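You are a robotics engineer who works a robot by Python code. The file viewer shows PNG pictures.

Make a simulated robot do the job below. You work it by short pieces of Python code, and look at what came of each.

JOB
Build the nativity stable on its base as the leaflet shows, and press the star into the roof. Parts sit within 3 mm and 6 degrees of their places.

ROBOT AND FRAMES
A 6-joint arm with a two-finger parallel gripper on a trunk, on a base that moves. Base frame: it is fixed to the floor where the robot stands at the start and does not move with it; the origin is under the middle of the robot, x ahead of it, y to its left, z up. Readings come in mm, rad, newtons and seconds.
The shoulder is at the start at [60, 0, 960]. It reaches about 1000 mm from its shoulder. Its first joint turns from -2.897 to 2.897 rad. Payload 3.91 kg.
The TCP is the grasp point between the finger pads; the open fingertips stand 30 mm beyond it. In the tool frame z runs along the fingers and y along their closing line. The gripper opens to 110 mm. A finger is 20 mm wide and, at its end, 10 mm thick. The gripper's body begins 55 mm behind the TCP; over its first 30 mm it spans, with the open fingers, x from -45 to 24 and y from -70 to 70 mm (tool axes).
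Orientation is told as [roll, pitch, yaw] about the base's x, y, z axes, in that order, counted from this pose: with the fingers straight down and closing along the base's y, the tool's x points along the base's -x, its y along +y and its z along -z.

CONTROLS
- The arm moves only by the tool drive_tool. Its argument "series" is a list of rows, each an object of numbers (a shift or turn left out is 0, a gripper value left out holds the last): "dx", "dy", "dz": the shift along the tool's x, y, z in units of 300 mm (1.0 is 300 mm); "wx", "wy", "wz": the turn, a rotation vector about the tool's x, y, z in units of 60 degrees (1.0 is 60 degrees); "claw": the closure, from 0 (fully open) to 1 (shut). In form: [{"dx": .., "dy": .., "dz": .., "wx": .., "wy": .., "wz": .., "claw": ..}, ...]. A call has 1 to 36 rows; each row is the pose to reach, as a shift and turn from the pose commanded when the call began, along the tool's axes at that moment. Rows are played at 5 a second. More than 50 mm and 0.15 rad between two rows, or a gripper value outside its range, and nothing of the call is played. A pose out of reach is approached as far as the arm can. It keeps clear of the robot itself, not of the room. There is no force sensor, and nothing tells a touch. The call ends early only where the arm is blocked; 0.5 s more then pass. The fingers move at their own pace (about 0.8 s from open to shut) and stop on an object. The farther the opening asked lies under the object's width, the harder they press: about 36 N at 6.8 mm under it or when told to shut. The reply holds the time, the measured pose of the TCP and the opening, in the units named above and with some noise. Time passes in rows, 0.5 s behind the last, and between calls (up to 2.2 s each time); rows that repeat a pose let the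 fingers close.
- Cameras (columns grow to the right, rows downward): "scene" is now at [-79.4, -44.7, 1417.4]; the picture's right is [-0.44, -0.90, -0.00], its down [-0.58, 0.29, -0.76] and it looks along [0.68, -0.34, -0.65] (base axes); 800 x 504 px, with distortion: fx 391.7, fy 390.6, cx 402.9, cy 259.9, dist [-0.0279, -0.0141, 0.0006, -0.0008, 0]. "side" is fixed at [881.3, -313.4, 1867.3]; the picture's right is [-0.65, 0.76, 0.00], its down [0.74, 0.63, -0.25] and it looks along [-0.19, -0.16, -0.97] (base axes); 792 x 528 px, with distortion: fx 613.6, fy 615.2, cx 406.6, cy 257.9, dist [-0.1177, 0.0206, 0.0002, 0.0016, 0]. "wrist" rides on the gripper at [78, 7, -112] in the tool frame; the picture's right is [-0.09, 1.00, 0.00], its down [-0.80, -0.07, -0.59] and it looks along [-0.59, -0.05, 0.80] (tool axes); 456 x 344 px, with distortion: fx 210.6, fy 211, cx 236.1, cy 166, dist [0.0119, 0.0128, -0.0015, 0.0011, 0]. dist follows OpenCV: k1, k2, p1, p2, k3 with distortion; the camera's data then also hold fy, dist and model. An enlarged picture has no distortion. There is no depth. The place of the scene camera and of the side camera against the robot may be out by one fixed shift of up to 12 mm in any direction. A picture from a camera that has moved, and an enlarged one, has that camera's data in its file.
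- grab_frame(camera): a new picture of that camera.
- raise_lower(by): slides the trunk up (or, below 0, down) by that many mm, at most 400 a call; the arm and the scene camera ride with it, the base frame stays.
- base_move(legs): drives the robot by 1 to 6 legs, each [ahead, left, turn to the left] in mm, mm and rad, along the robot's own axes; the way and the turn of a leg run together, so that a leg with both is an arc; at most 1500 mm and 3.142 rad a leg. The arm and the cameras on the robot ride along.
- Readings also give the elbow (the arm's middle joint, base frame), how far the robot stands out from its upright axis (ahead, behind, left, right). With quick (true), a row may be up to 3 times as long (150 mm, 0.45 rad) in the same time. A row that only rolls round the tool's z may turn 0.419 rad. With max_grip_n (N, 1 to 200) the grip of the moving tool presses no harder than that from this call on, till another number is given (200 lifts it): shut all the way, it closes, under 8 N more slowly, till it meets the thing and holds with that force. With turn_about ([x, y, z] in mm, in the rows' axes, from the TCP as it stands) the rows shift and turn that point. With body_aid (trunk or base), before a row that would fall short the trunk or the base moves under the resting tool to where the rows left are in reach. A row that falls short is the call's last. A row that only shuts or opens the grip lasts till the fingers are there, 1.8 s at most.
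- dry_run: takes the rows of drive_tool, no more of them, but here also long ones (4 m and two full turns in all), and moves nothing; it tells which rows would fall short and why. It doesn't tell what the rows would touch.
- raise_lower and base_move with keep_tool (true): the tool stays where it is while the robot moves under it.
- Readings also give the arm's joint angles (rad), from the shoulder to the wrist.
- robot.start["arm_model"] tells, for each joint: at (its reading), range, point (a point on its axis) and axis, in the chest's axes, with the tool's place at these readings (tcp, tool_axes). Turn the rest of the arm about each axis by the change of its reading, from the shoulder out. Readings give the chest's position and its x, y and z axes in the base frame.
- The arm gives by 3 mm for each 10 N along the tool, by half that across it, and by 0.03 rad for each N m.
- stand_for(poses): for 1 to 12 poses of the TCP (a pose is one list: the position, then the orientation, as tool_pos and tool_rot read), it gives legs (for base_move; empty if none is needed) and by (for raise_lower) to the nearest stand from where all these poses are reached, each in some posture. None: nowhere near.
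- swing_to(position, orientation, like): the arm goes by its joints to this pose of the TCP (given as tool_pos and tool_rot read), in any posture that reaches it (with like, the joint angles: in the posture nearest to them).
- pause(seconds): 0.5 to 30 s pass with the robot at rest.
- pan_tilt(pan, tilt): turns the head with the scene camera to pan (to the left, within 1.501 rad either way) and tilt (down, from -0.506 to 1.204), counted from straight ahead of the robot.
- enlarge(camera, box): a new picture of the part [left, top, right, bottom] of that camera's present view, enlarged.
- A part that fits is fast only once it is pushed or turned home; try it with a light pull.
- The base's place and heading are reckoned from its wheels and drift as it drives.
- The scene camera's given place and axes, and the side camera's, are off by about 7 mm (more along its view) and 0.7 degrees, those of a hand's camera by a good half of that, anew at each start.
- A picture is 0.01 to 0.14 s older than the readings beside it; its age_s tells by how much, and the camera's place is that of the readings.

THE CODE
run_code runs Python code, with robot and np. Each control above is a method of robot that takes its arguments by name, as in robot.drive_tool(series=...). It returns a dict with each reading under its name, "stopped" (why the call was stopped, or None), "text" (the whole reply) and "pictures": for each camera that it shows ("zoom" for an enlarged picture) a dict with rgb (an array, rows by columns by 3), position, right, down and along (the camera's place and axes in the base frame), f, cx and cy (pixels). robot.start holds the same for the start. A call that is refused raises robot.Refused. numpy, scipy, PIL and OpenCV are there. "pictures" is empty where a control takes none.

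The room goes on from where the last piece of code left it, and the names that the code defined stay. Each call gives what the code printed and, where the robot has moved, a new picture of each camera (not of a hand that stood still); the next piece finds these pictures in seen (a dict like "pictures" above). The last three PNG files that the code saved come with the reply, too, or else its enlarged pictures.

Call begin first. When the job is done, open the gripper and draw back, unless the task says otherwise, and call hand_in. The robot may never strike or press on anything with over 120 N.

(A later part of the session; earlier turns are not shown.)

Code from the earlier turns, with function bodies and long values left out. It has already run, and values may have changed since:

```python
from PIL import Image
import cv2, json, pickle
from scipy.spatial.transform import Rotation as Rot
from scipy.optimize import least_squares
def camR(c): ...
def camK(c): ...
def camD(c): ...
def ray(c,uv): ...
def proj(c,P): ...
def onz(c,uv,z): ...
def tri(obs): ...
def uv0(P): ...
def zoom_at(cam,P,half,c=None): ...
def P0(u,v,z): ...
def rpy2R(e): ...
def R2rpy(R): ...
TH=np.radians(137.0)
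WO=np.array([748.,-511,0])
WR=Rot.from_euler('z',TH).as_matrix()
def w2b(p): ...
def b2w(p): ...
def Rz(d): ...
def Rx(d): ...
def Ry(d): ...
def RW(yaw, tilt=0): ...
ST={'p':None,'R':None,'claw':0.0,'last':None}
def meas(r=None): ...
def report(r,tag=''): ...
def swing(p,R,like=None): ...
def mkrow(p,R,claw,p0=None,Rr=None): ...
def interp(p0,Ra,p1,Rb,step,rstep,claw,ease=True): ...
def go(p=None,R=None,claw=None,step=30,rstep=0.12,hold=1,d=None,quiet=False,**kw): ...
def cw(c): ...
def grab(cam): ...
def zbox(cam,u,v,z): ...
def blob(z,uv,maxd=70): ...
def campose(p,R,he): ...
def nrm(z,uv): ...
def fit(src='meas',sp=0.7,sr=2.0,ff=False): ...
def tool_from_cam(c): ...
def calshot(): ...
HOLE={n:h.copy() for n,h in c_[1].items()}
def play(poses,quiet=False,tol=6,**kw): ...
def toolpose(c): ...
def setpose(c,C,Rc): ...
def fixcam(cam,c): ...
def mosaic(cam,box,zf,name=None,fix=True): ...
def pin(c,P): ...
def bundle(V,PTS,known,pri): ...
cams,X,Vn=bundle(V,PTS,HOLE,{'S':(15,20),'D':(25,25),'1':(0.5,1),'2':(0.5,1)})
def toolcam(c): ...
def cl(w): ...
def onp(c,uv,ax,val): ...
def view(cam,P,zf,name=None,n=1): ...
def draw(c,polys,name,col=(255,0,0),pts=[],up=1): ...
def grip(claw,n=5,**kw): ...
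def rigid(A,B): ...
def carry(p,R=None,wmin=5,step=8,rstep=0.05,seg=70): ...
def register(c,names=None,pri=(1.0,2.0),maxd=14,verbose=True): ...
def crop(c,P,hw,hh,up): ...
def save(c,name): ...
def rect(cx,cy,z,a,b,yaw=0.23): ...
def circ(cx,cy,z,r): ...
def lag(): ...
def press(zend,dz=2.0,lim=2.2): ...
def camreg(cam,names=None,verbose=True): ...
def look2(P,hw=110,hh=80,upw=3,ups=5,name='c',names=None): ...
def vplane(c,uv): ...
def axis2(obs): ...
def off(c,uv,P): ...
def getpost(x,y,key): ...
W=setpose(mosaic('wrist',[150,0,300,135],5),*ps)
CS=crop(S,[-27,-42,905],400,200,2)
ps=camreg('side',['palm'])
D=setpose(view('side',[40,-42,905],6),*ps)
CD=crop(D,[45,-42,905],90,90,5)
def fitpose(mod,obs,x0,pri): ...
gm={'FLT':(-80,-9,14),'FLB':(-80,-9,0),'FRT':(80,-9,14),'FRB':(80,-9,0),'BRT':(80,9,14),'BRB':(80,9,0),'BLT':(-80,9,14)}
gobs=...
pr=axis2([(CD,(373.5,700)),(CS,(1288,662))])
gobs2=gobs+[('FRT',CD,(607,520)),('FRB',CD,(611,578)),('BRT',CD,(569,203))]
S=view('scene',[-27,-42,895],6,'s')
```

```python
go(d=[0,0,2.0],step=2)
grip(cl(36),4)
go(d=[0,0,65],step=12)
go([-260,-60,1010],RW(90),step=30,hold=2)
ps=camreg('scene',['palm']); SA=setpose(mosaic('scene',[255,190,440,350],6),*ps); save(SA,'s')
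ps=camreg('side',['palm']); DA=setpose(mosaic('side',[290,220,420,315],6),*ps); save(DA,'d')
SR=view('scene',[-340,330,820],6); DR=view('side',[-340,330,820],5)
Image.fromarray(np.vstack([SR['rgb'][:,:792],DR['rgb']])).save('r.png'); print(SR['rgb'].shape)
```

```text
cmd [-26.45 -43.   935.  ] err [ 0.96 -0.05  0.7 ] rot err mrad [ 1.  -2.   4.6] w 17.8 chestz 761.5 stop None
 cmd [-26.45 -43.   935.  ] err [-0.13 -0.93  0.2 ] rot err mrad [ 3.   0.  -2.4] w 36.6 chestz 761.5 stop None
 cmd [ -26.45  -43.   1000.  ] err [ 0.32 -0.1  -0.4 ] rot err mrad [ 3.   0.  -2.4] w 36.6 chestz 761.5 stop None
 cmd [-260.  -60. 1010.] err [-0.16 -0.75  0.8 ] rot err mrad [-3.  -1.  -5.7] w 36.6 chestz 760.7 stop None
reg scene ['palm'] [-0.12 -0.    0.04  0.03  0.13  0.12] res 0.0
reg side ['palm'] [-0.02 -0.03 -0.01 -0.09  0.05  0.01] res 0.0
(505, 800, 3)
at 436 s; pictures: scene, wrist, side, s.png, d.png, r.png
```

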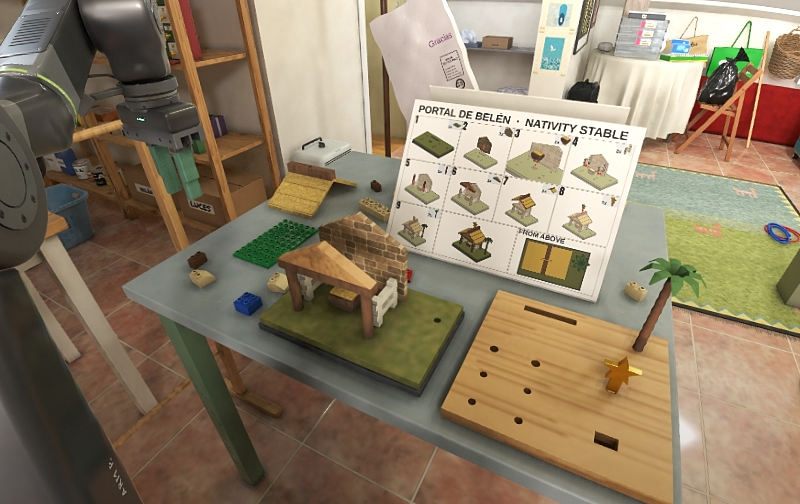

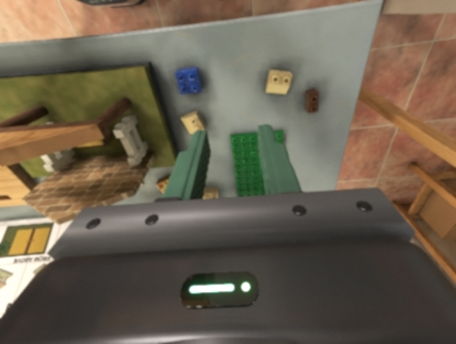

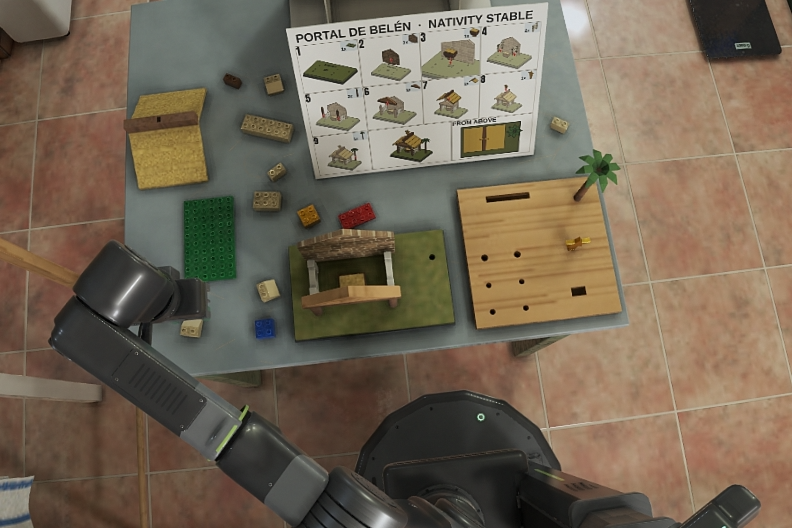

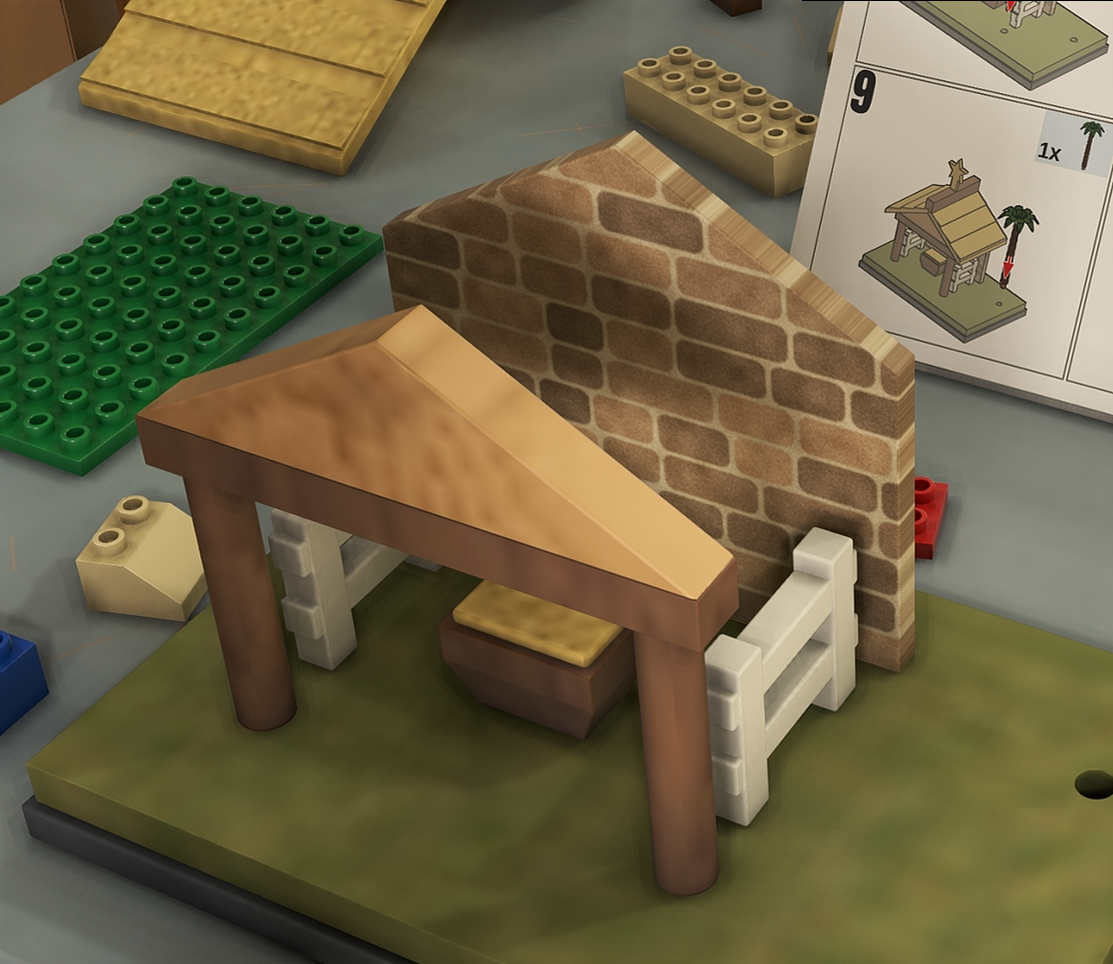

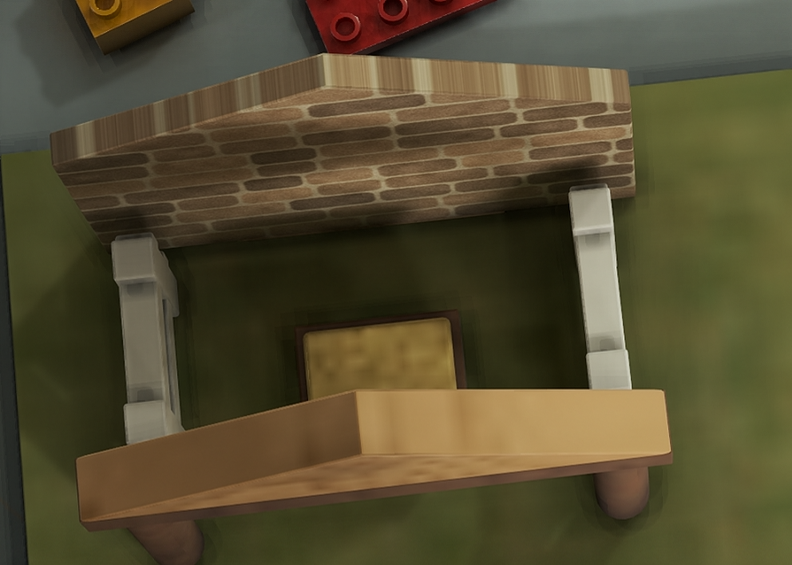

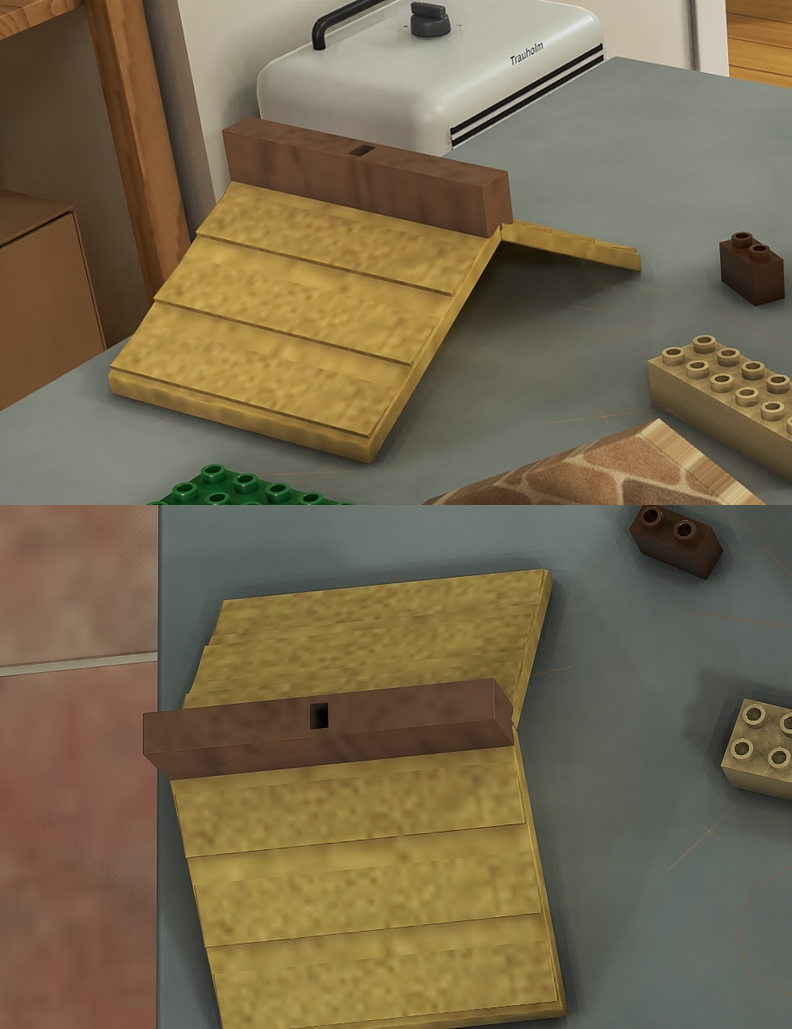

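```python
AP={}
for n,a,b in [('gF',(377,342),(360,455)),('gB',(418,305),(356,391)),('wF',(614,146),(325,88)),('wB',(633,130),(322,53)),('gFR',(699,600),(672,451)),('gFL',(137,416),(80,522)),('wTR',(895,376),(631,104)),('wTL',(384,229),(53,166))]:
    AP[n],e=tri([(SA,a),(DA,b)]); print(n,AP[n],e)
RF={}
for n,a,b in [('rFL',(222,131),(144,755-505)),('rBL',(250,118),(144,714-505)),('rBR',(508,170),(494,679-505)),('rFR',(482,185),(499,719-505)),('rFRb',(488,236),(514,745-505)),('slot',(363,150),(319,715-505)),('eFR',(372,462),(567,1016-505)),('eBR',(640,271),(553,577-505))]:
    RF[n],e=tri([(SR,a),(DR,b)]); print(n,RF[n],e)
for uv in [(310,704),(328,702),(329,728),(311,729)]: print(onz(DR,(uv[0],uv[1]-505),RF['rFR'][2]))
print('shoulder',b2w(np.array(ST['last']['chest position'])+np.array(ST['last']['chest axes'])[:,0]*59.5), b2w([*ST['last']['robot x, y, heading'][:2],0]))
```

```text
gF [-26.26 -50.95 950.14] [0.4, 0.4]
gB [-26.28 -34.71 950.73] [0.3, 0.3]
wF [-27.28  47.73 950.49] [0.0, 0.0]
wB [-27.45  57.3  950.4 ] [0.2, 0.2]
gFR [ 54.04 -50.37 905.93] [0.1, 0.1]
gFL [-105.91  -52.05  905.1 ] [0.3, 0.3]
wTR [ 52.68  47.54 905.24] [0.5, 0.5]
wTL [-106.83   47.7   904.72] [0.2, 0.2]
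rFL [-426.31  326.42  860.68] [0.0, 0.0]
rBL [-426.68  344.51  860.02] [0.1, 0.1]
rBR [-289.97  343.95  861.74] [0.2, 0.2]
rFR [-288.63  325.47  862.65] [0.5, 0.5]
rFRb [-290.18  326.58  839.59] [0.1, 0.1]
slot [-358.53  336.22  860.81] [0.1, 0.1]
eFR [-290.29  235.71  779.15] [0.6, 0.6]
eBR [-292.1   437.04  777.57] [0.7, 0.7]
[-361.31  340.25  862.65]
[-354.33  340.35  862.65]
[-354.02  329.14  862.65]
[-360.98  329.47  862.65]
shoulder [ 145.98 -521.59  760.68] [ 152.   -465.49    0.  ]
at 436 s; pictures: none, as the robot has not moved
```

```python
LS=zbox('scene',552,263,6); LD=zbox('side',490,140,6)
save(crop(LS,(400,252),260,190,3),'l1'); save(crop(LD,(396,264),220,150,3),'l2')
L3=zbox('scene',500,205,6); save(crop(L3,(400,252),400,252,2),'l3')
```

```text
at 436 s; pictures: l1.png, l2.png, l3.png
```

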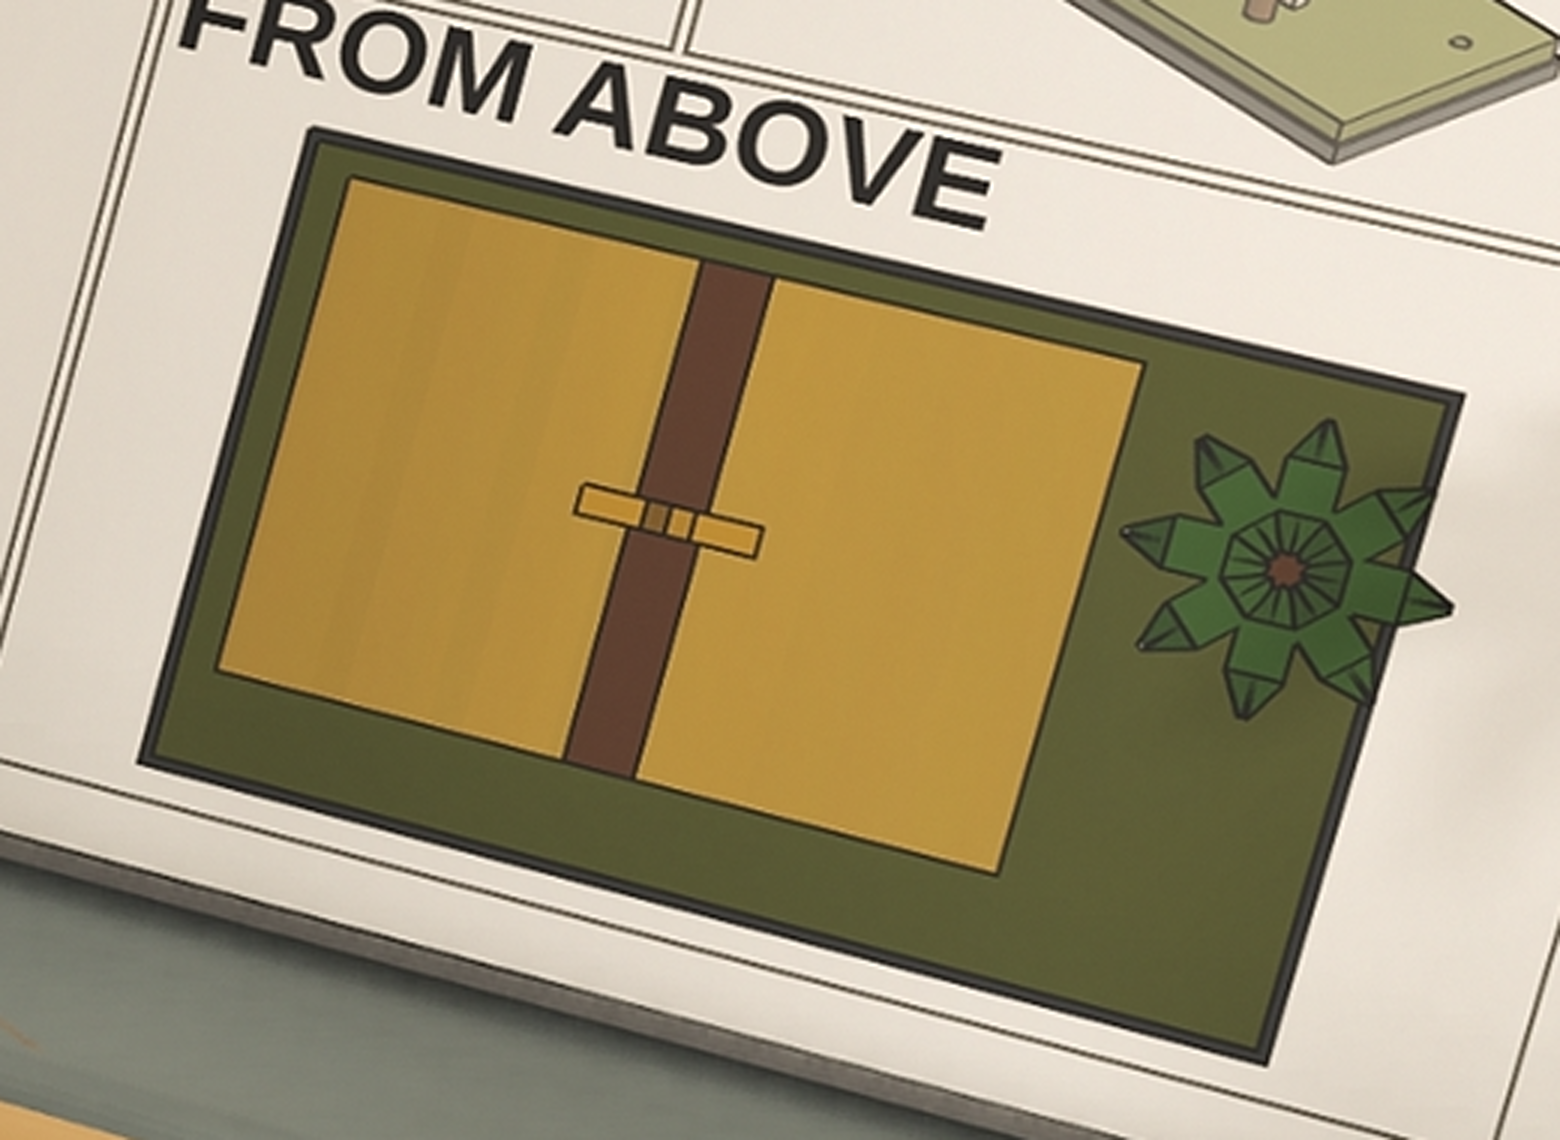

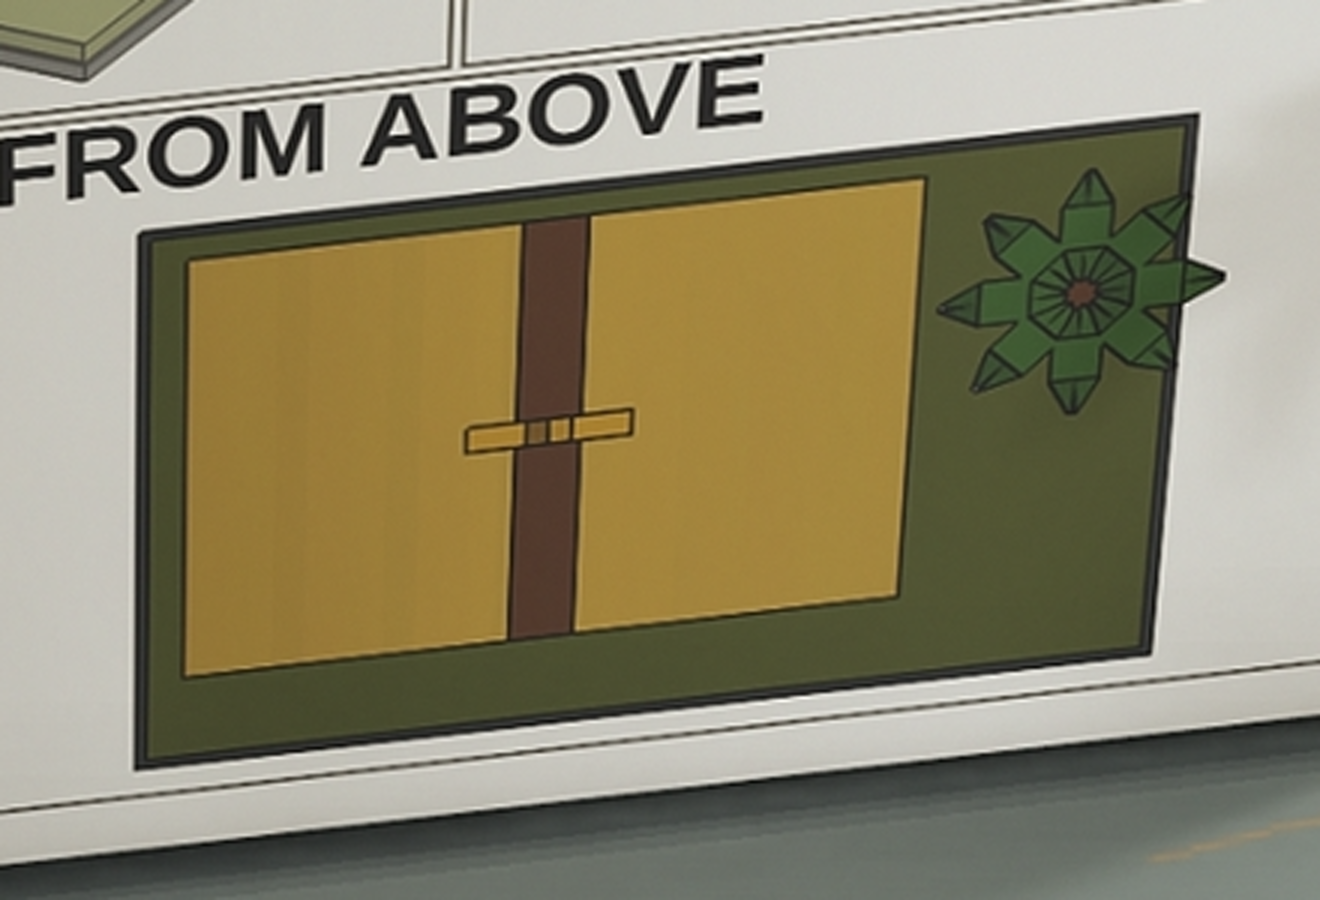

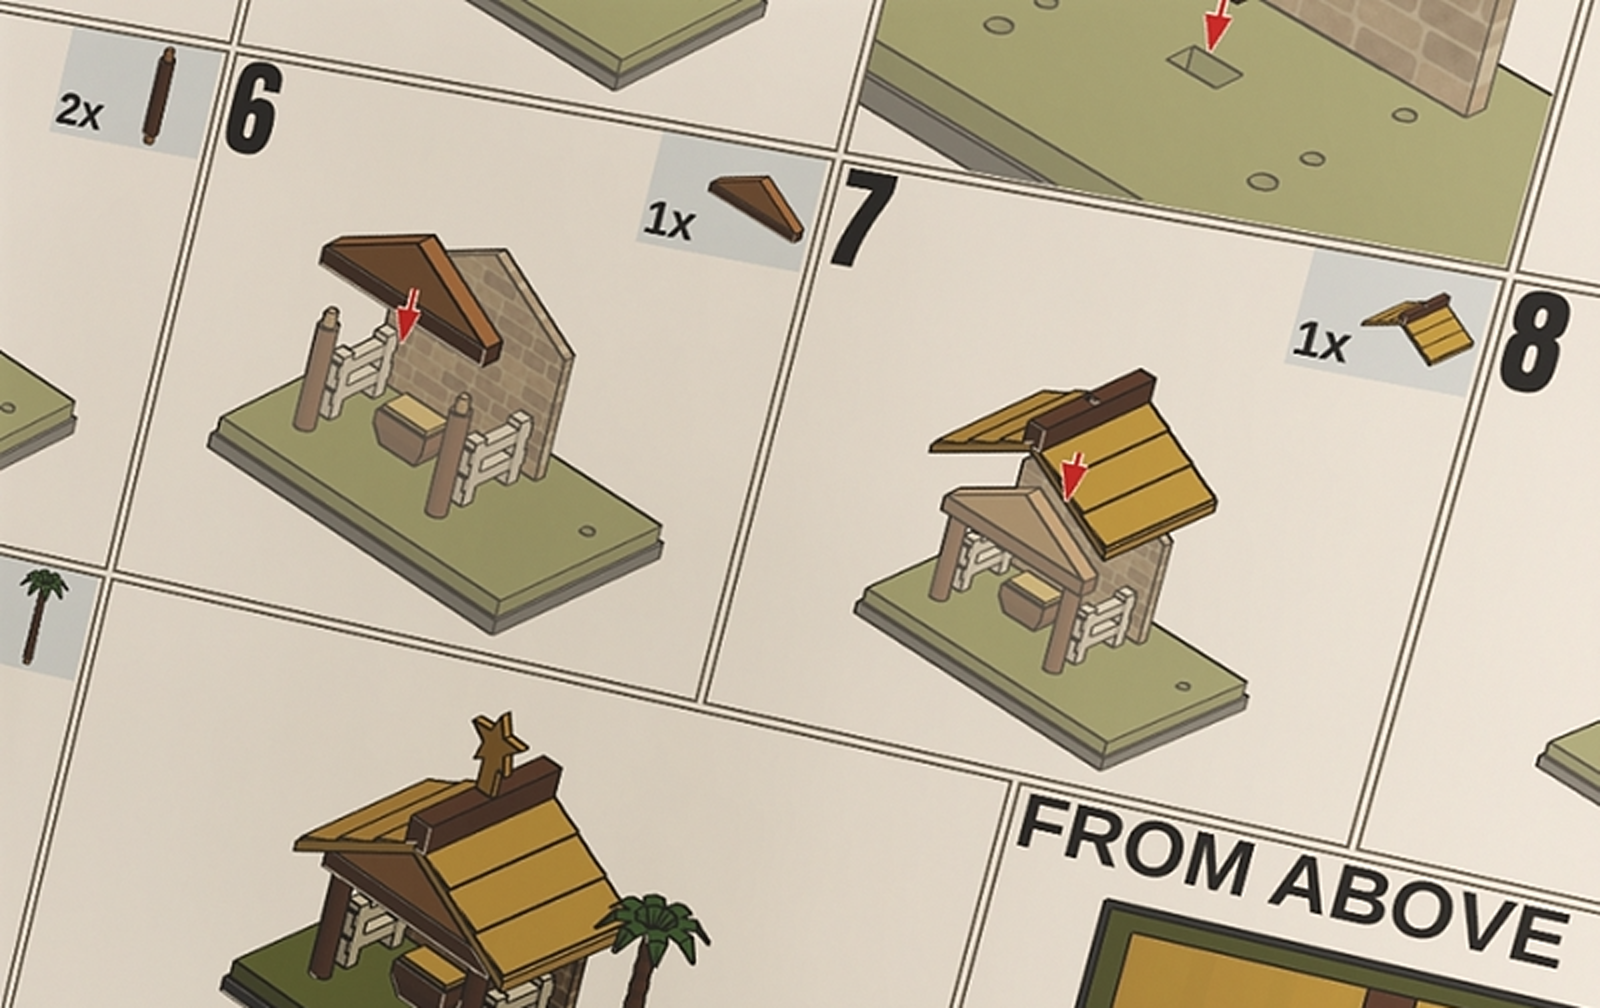

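```python
bc=np.array([2.6,-2.6]); cor=np.array([bc+Rz(0.23)[:2,:2]@np.array(p) for p in [(-140,85),(140,85),(140,-85),(-140,-85)]],np.float32)
for src,pts in [([(319,138),(1453,402),(1260,1053),(151,755)],[(351,177),(1145,362),(998,876),(217,668),(668,521),(1286,570),(1452,608),(1329,420)]),([(150,241),(1187,124),(1140,645),(147,760)],[(188,261),(927,177),(898,596),(184,677),(549,431),(1081,292),(1226,274),(1091,168)])]:
    Hh=cv2.getPerspectiveTransform(np.array(src,np.float32),cor)
    print(cv2.perspectiveTransform(np.array([pts],np.float32),Hh)[0].round(1).tolist())
print(cor, X['bBL'],X['bBR'],X['bFR'],X['bFL'])
def pose6(p,R): return list(map(float,w2b(p)))+list(map(float,R2rpy(WR@R)))
print(robot.stand_for(poses=[pose6([-358,335,870],RW(0)),pose6([-358,335,930],RW(0))])['text'])
print(robot.stand_for(poses=[pose6([-358,335,870],RW(0)),pose6([-358,335,930],RW(0)),pose6([-27,5,1030],RW(90))])['text'])
```

```text
[[-127.19999694824219, 73.80000305175781], [71.5999984741211, 74.9000015258789], [72.5999984741211, -60.900001525878906], [-126.69999694824219, -61.0], [-27.600000381469727, 6.400000095367432], [116.69999694824219, 32.5], [155.5, 33.20000076293945], [116.30000305175781, 71.5]]
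[[-127.4000015258789, 74.19999694824219], [72.19999694824219, 75.19999694824219], [72.80000305175781, -61.0], [-127.0, -61.29999923706055], [-27.600000381469727, 6.900000095367432], [117.19999694824219, 33.0], [157.10000610351562, 33.599998474121094], [117.0, 72.4000015258789]]
[[-137.74   81.84]
 [ 142.26   82.96]
 [ 142.94  -87.04]
 [-137.06  -88.16]] [-137.54   81.3   804.65] [142.49  82.75 805.13] [142.95 -87.11 806.09] [-136.43  -87.84  805.16]
legs: [[225.0, -225.0, 0.0]]
by: 100.0
legs: [[225.0, -225.0, 0.0]]
by: 100.0
at 436 s; pictures: scene, wrist, side
```

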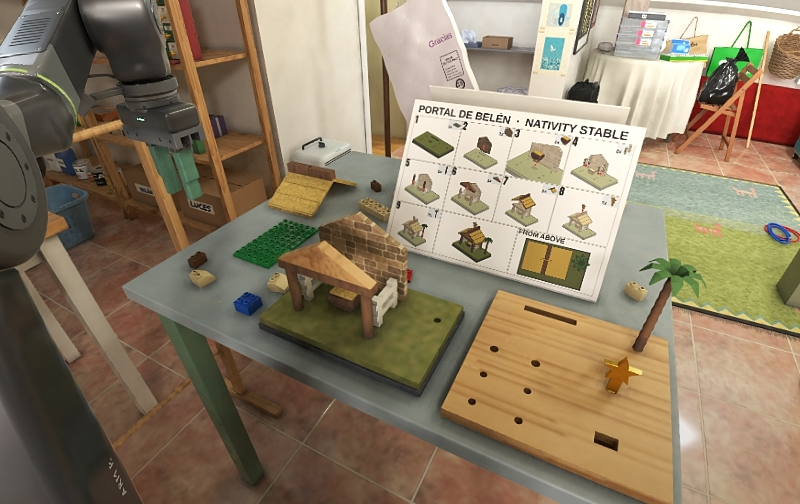

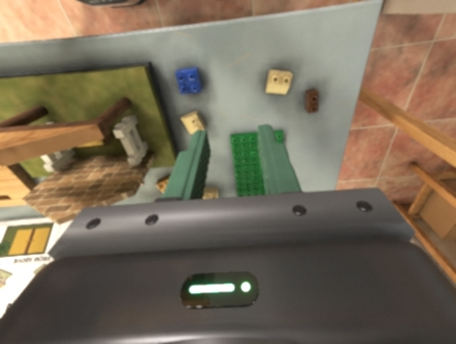

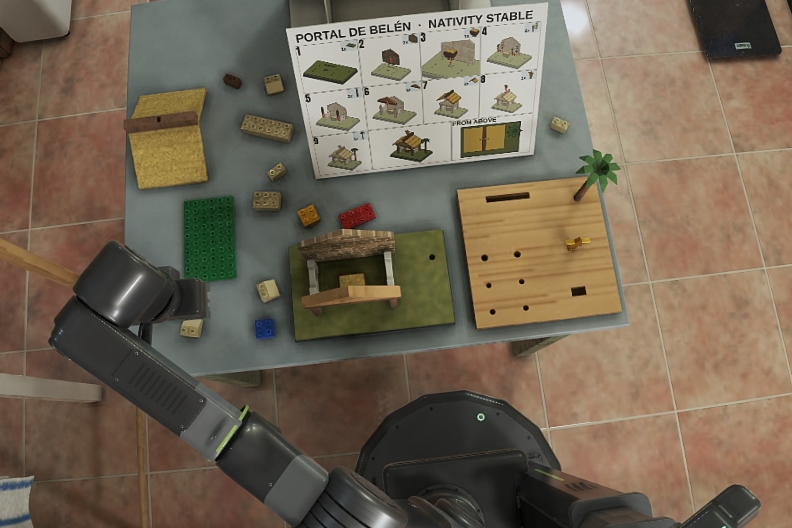

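```python
ps=camreg('scene',['palm']); pd=camreg('side',['palm'])
for n,p in [('t1',(213.1,-75.1)),('t2',(213.1,-27.2)),('t3',(273.1,-75.1)),('t4',(273.1,-27.2)),('t5',(212.7,23.1)),('t6',(272.9,23.5))]:
    P=np.array([*p,798.]); a=setpose(view('scene',P,6),*ps); b=setpose(view('side',P,6),*pd)
    ea,eb=blob(a,pin(a,P),20),blob(b,pin(b,P),20)
    if ea and eb:
        Q,e=tri([(a,ea[1][0]),(b,eb[1][0])]); print(n,Q,e,onz(b,eb[1][0],798)); HOLE[n]=Q
c=grab('scene')
SERR=(camR(c)@(ps[0]-c['position']), ps[1]@camR(c).T); print(SERR[0],Rot.from_matrix(SERR[1]).as_rotvec()*1000)
r=robot.pan_tilt(pan=-0.35,tilt=1.0); ST['last']=r
```

```text
reg scene ['palm'] [-0.12 -0.    0.04  0.04  0.13  0.11] res 0.0
reg side ['palm'] [-0.02 -0.03 -0.01 -0.08  0.06  0.01] res 0.0
t1 [213.22 -75.71 797.95] [0.0, 0.0] [213.18 -75.73 798.  ]
t2 [213.   -27.55 797.68] [0.0, 0.0] [212.98 -27.59 798.  ]
t3 [273.23 -75.45 797.99] [0.0, 0.0] [273.21 -75.46 798.  ]
t4 [273.   -27.39 797.82] [0.0, 0.0] [272.94 -27.44 798.  ]
t5 [212.78  23.48 797.51] [0.0, 0.0] [212.73  23.37 798.  ]
t6 [272.81  23.73 797.41] [0.1, 0.1] [272.74  23.6  798.  ]
[ -2.77  -0.26 -15.98] [ 1.46  8.09 -2.86]
at 438 s; pictures: scene, wrist, side, 1144_zoom.png, 1146_zoom.png, 1148_zoom.png
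```

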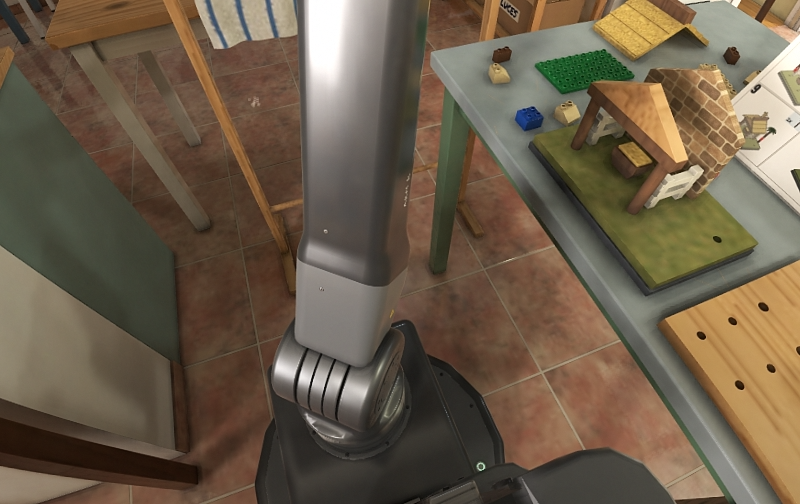

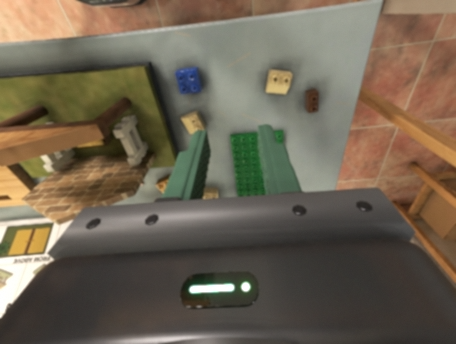

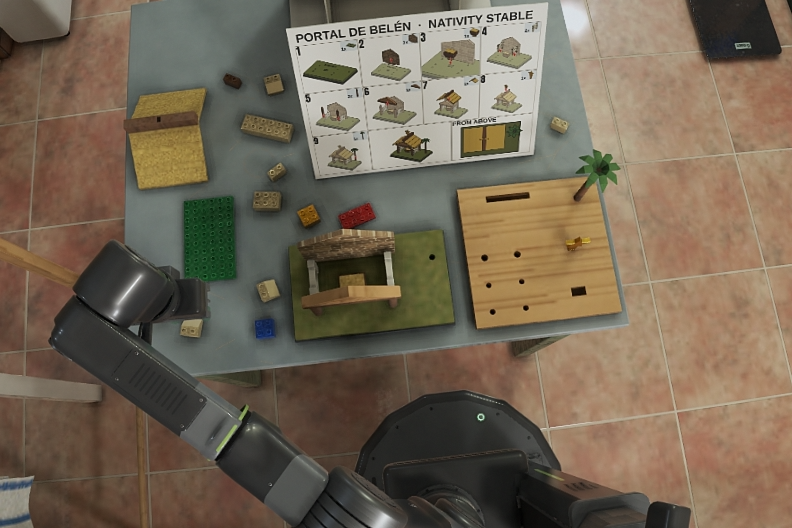

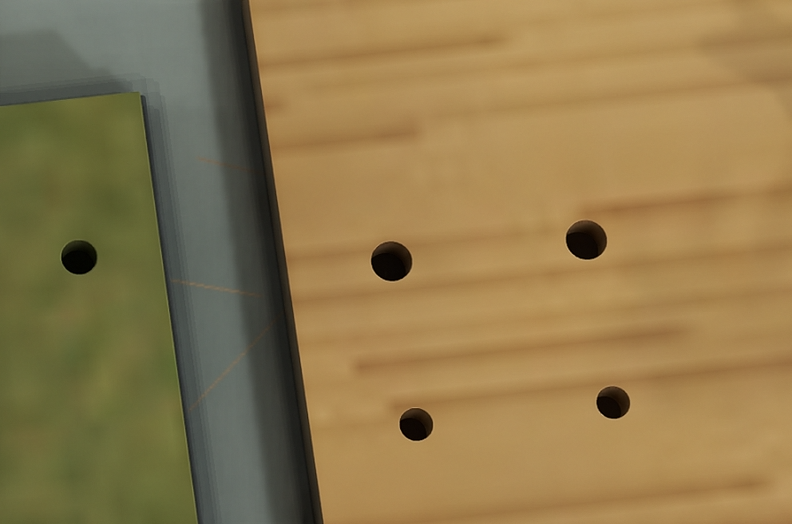

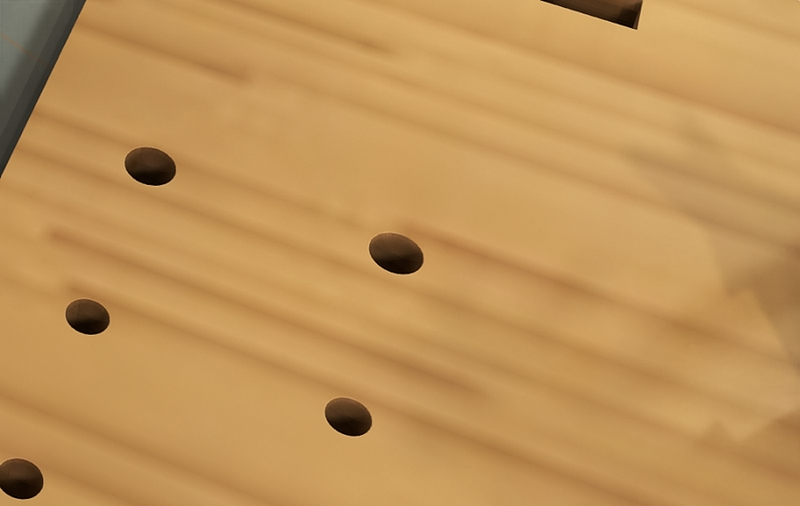

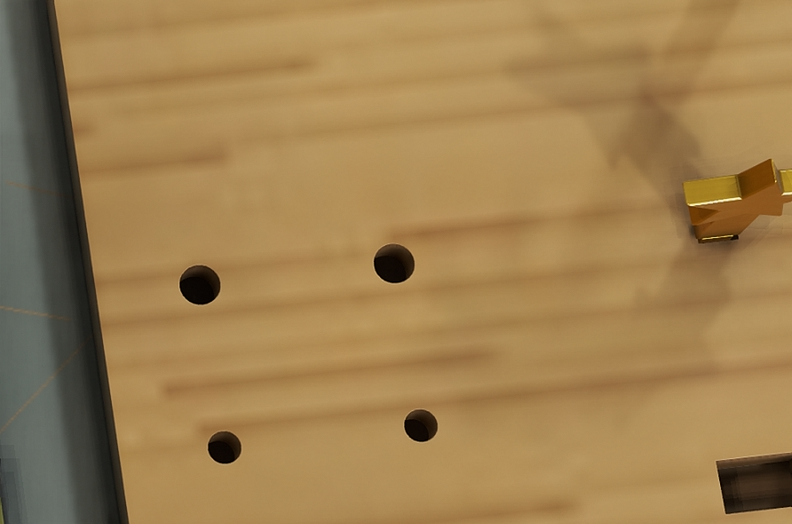

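```python
def scenefix(c):
    Rc=camR(c); return setpose(c,c['position']+Rc.T@SERR[0],SERR[1]@Rc)
c=scenefix(cw(seen['scene'])); d=fixcam('side',cw(seen['side']))
print('rack foot',onz(c,(293,291),10),onz(c,(479,235),10),'leg',onz(c,(440,272),0),'wall',onz(c,(180,365),0),'other leg',onz(c,(198,475),0))
print('chest corner',tri([(c,(412,322)),(d,(385,464))]))
print('table edge',onz(d,(300,364),778),onz(c,(431,55),778))
```

```text
rack foot [-484.51 -588.9    10.  ] [-478.45  120.09   10.  ] leg [-384.33  -78.71    0.  ] wall [-351.52 -983.36    0.  ] other leg [ -11.63 -955.97    0.  ]
chest corner (array([ -13.05, -331.21,  553.78]), [1.0, 1.0])
table edge [-136.05 -128.45  778.  ] [-443.49 -131.6   778.  ]
at 438 s; pictures: none, as the robot has not moved
```

```python
go([-30,-90,1020],RW(60),step=30)
r=robot.raise_lower(by=180); ST['last']=r; ST['p'][2]+=180
r=robot.base_move(legs=[[270,-80,0]]); ST['last']=r; print(r['text'])
print(meas()[0], b2w([*r['robot x, y, heading'][:2],0]))
r=robot.pan_tilt(pan=-1.35,tilt=0.85); ST['last']=r
```

```text
cmd [ -30.  -90. 1020.] err [ 0.73 -0.46 -0.2 ] rot err mrad [ 0.9 -0.5 -0.1] w 36.6 chestz 761.5 stop None
t: 445.6
tool_pos: [977.6, -709.9, 1199.1]
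tool_rot: [-0.002, 0.001, -2.84]
gripper_width: 36.6
joint angles: [1.091, 0.169, 0.0, 1.173, -0.002, 1.799, 1.004]
elbow: [1137.5, -375.0, 1372.3]
trunk travel left (down, up): [-354.0, 186.0]
robot x, y, heading: [1100.4, -310.9, -0.746]
stands out: [288.0, 280.0, 280.0, 422.0]
chest position: [1097.7, -314.0, 939.6]
chest axes: [[0.7348, -0.6783, 0.0001], [0.6783, 0.7348, 0.0009], [-0.0007, -0.0006, 1.0]]
head pan, tilt: [-0.351, 0.998]
[-303.57  -11.12 1199.1 ] [-121.26 -386.68    0.  ]
at 447 s; pictures: scene, wrist, side
```

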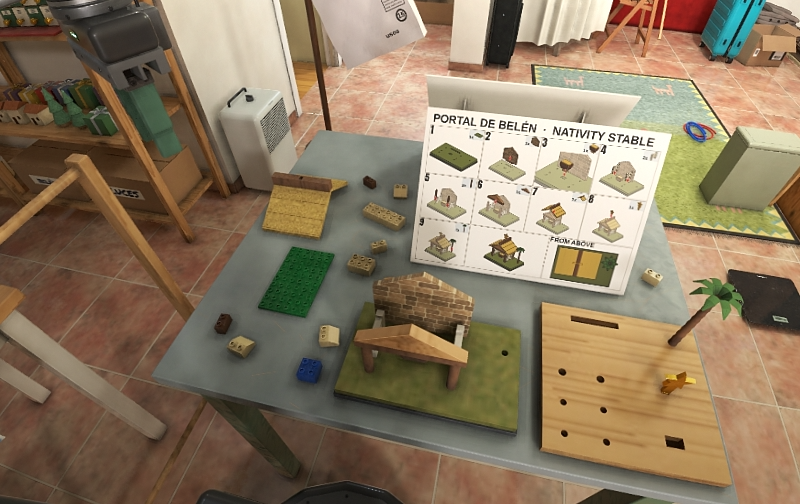

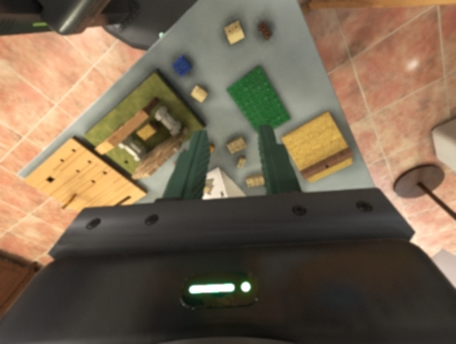

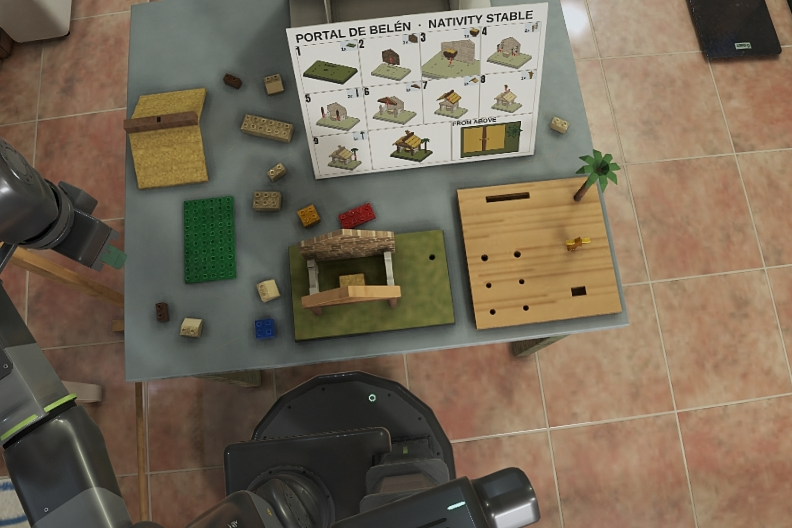

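```python
LM=['palm','t1','t2','t3','t4','t5','t6']
r=swing([-150,0,1120],RW(90))
def lmshot():
    c=fixcam('wrist',grab('wrist')); obs=[]
    for n in LM:
        u,v=proj(c,HOLE[n])[0]
        if not(15<u<441 and 12<v<190): continue
        z=setpose(zbox('wrist',u,v,6),c['position'],camR(c)); b=blob(z,pin(z,HOLE[n]),60)
        if b: obs.append((n,onz(z,b[1][0],HOLE[n][2])))
    print({n:(p-HOLE[n])[:2].round(1).tolist() for n,p in obs}); return obs
OBS=[]
go([190,20,1010],RW(90),claw=cl(90),step=40,hold=3); OBS+=lmshot()
go([190,30,930],RW(90),hold=3); OBS+=lmshot()
go([230,-10,930],RW(60),hold=3); OBS+=lmshot()
go([160,-10,980],RW(130),hold=3); OBS+=lmshot()
def reframe(OBS):
    global WO,WR,TH
    A=np.array([p[:2] for n,p in OBS]); B=np.array([HOLE[n][:2] for n,p in OBS]); c0=B.mean(0)
    f=lambda x:((B-c0)@Rz(x[2])[:2,:2].T+c0+x[:2]-A).ravel()
    s=least_squares(f,np.zeros(3),loss='soft_l1',f_scale=0.5); print('offset',s.x,'rms',s.fun.std(),'centre',c0); return s.x,c0
xo,c0=reframe(OBS)
```

```text
swing cmd [-150.    0. 1120.] err [ 0.38  0.77 -0.7 ] rot err mrad [-2.   0.  -2.7] w 36.6 chestz 939.6 stop None
 cmd [ 190.   20. 1010.] err [-0.07 -0.95  0.8 ] rot err mrad [-4.   2.  -0.7] w 89.6 chestz 939.2 stop None
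{'palm': [0.1, -1.6], 't2': [0.0, -1.4], 't4': [-0.0, -1.2], 't5': [0.0, -1.4], 't6': [-0.1, -1.4]}
 cmd [190.  30. 930.] err [ 0.42 -0.92  0.1 ] rot err mrad [-4.   2.  -0.7] w 89.6 chestz 939.2 stop None
{'palm': [0.7, -1.9], 't2': [0.5, -1.6], 't4': [0.3, -1.5], 't5': [0.5, -1.7], 't6': [0.4, -1.8]}
 cmd [230. -10. 930.] err [ 0.64 -0.53  0.  ] rot err mrad [ 2.4  2.1 -0.1] w 89.6 chestz 939.2 stop None
{'palm': [0.1, -1.2], 't1': [0.3, -0.9], 't2': [0.3, -1.0], 't3': [0.2, -0.8], 't4': [0.2, -0.9], 't5': [0.3, -1.0], 't6': [0.3, -0.9]}
 cmd [160. -10. 980.] err [1.33 0.33 0.7 ] rot err mrad [-1.   4.3  0.2] w 89.6 chestz 939.2 stop None
{'palm': [0.3, -1.3], 't2': [0.3, -1.2], 't5': [0.3, -1.2], 't6': [0.3, -1.1]}
offset [ 0.24 -1.27  0.06] rms 0.2506362634165567 centre [217.66  -1.05]
at 461 s; pictures: scene, wrist, side, 1189_zoom.png, 1190_zoom.png, 1191_zoom.png
```

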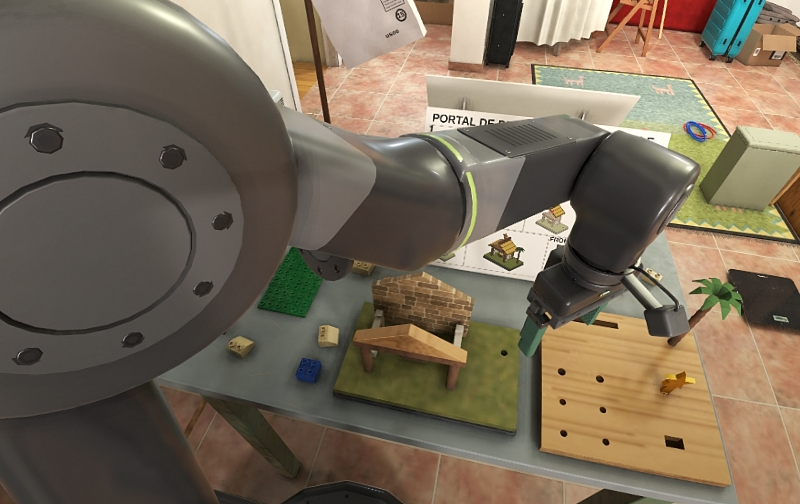

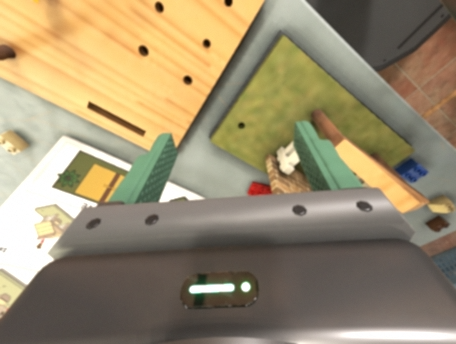

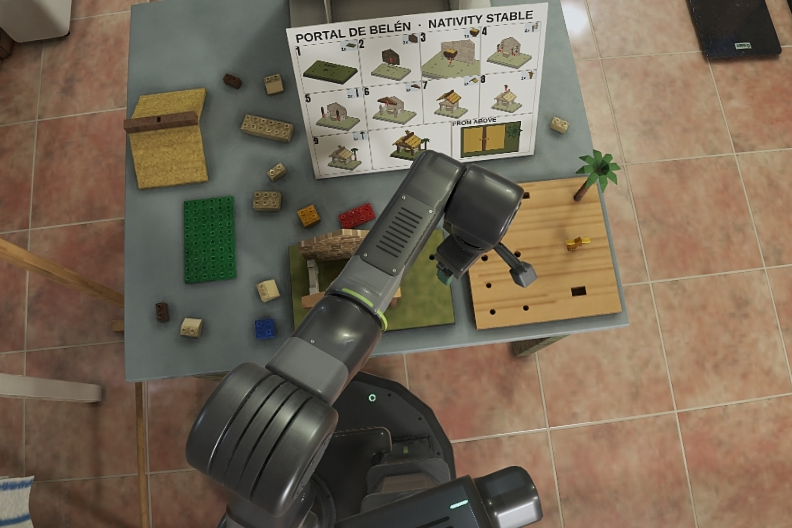

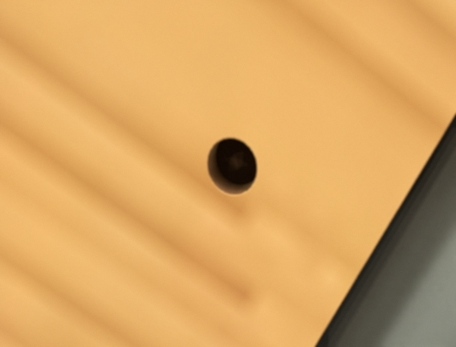

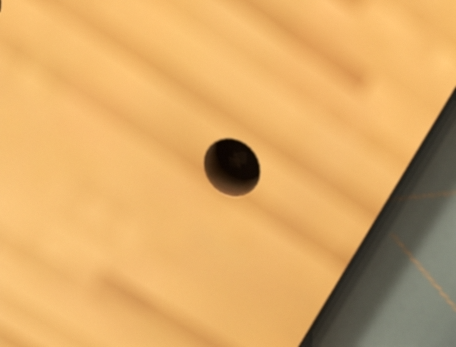

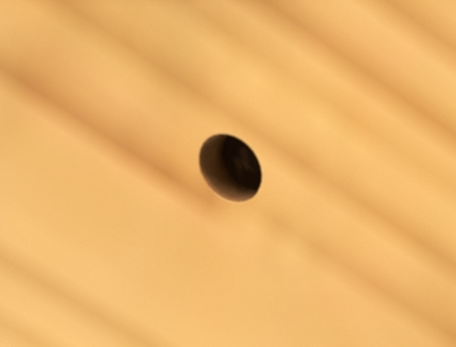

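```python
def applyframe(xo,c0):
    global WO,WR,TH
    pb=w2b(ST['p']); Rb=WR@ST['R']; c3=np.r_[c0,0]
    WO=w2b(c3+np.r_[xo[:2],0]-Rz(xo[2])@c3); WR=WR@Rz(xo[2])
    ST['p']=b2w(pb); ST['R']=WR.T@Rb
applyframe(xo,c0)
go([160,-10,1050],RW(90),step=30,quiet=True)
go([-250,60,1050],RW(30),step=40,quiet=True)
go([-358,335,960],RW(0),claw=cl(40),step=35,quiet=True)
go([-358,335,915],step=15,hold=3)
W=mosaic('wrist',[170,0,300,195],5)
print(W['tool'][0]-ST['p'])
draw(W,[rect(-358,335,861.3,136,18,0),rect(-358,335,861.3,7,11,0)],'w');
```

```text
cmd [-358.  335.  915.] err [-1.14  0.61  1.4 ] rot err mrad [ 2.  -3.   0.9] w 40.5 chestz 938.6 stop None
[-1.63 -0.04  1.12]
at 472 s; pictures: scene, wrist, side, w.png
```

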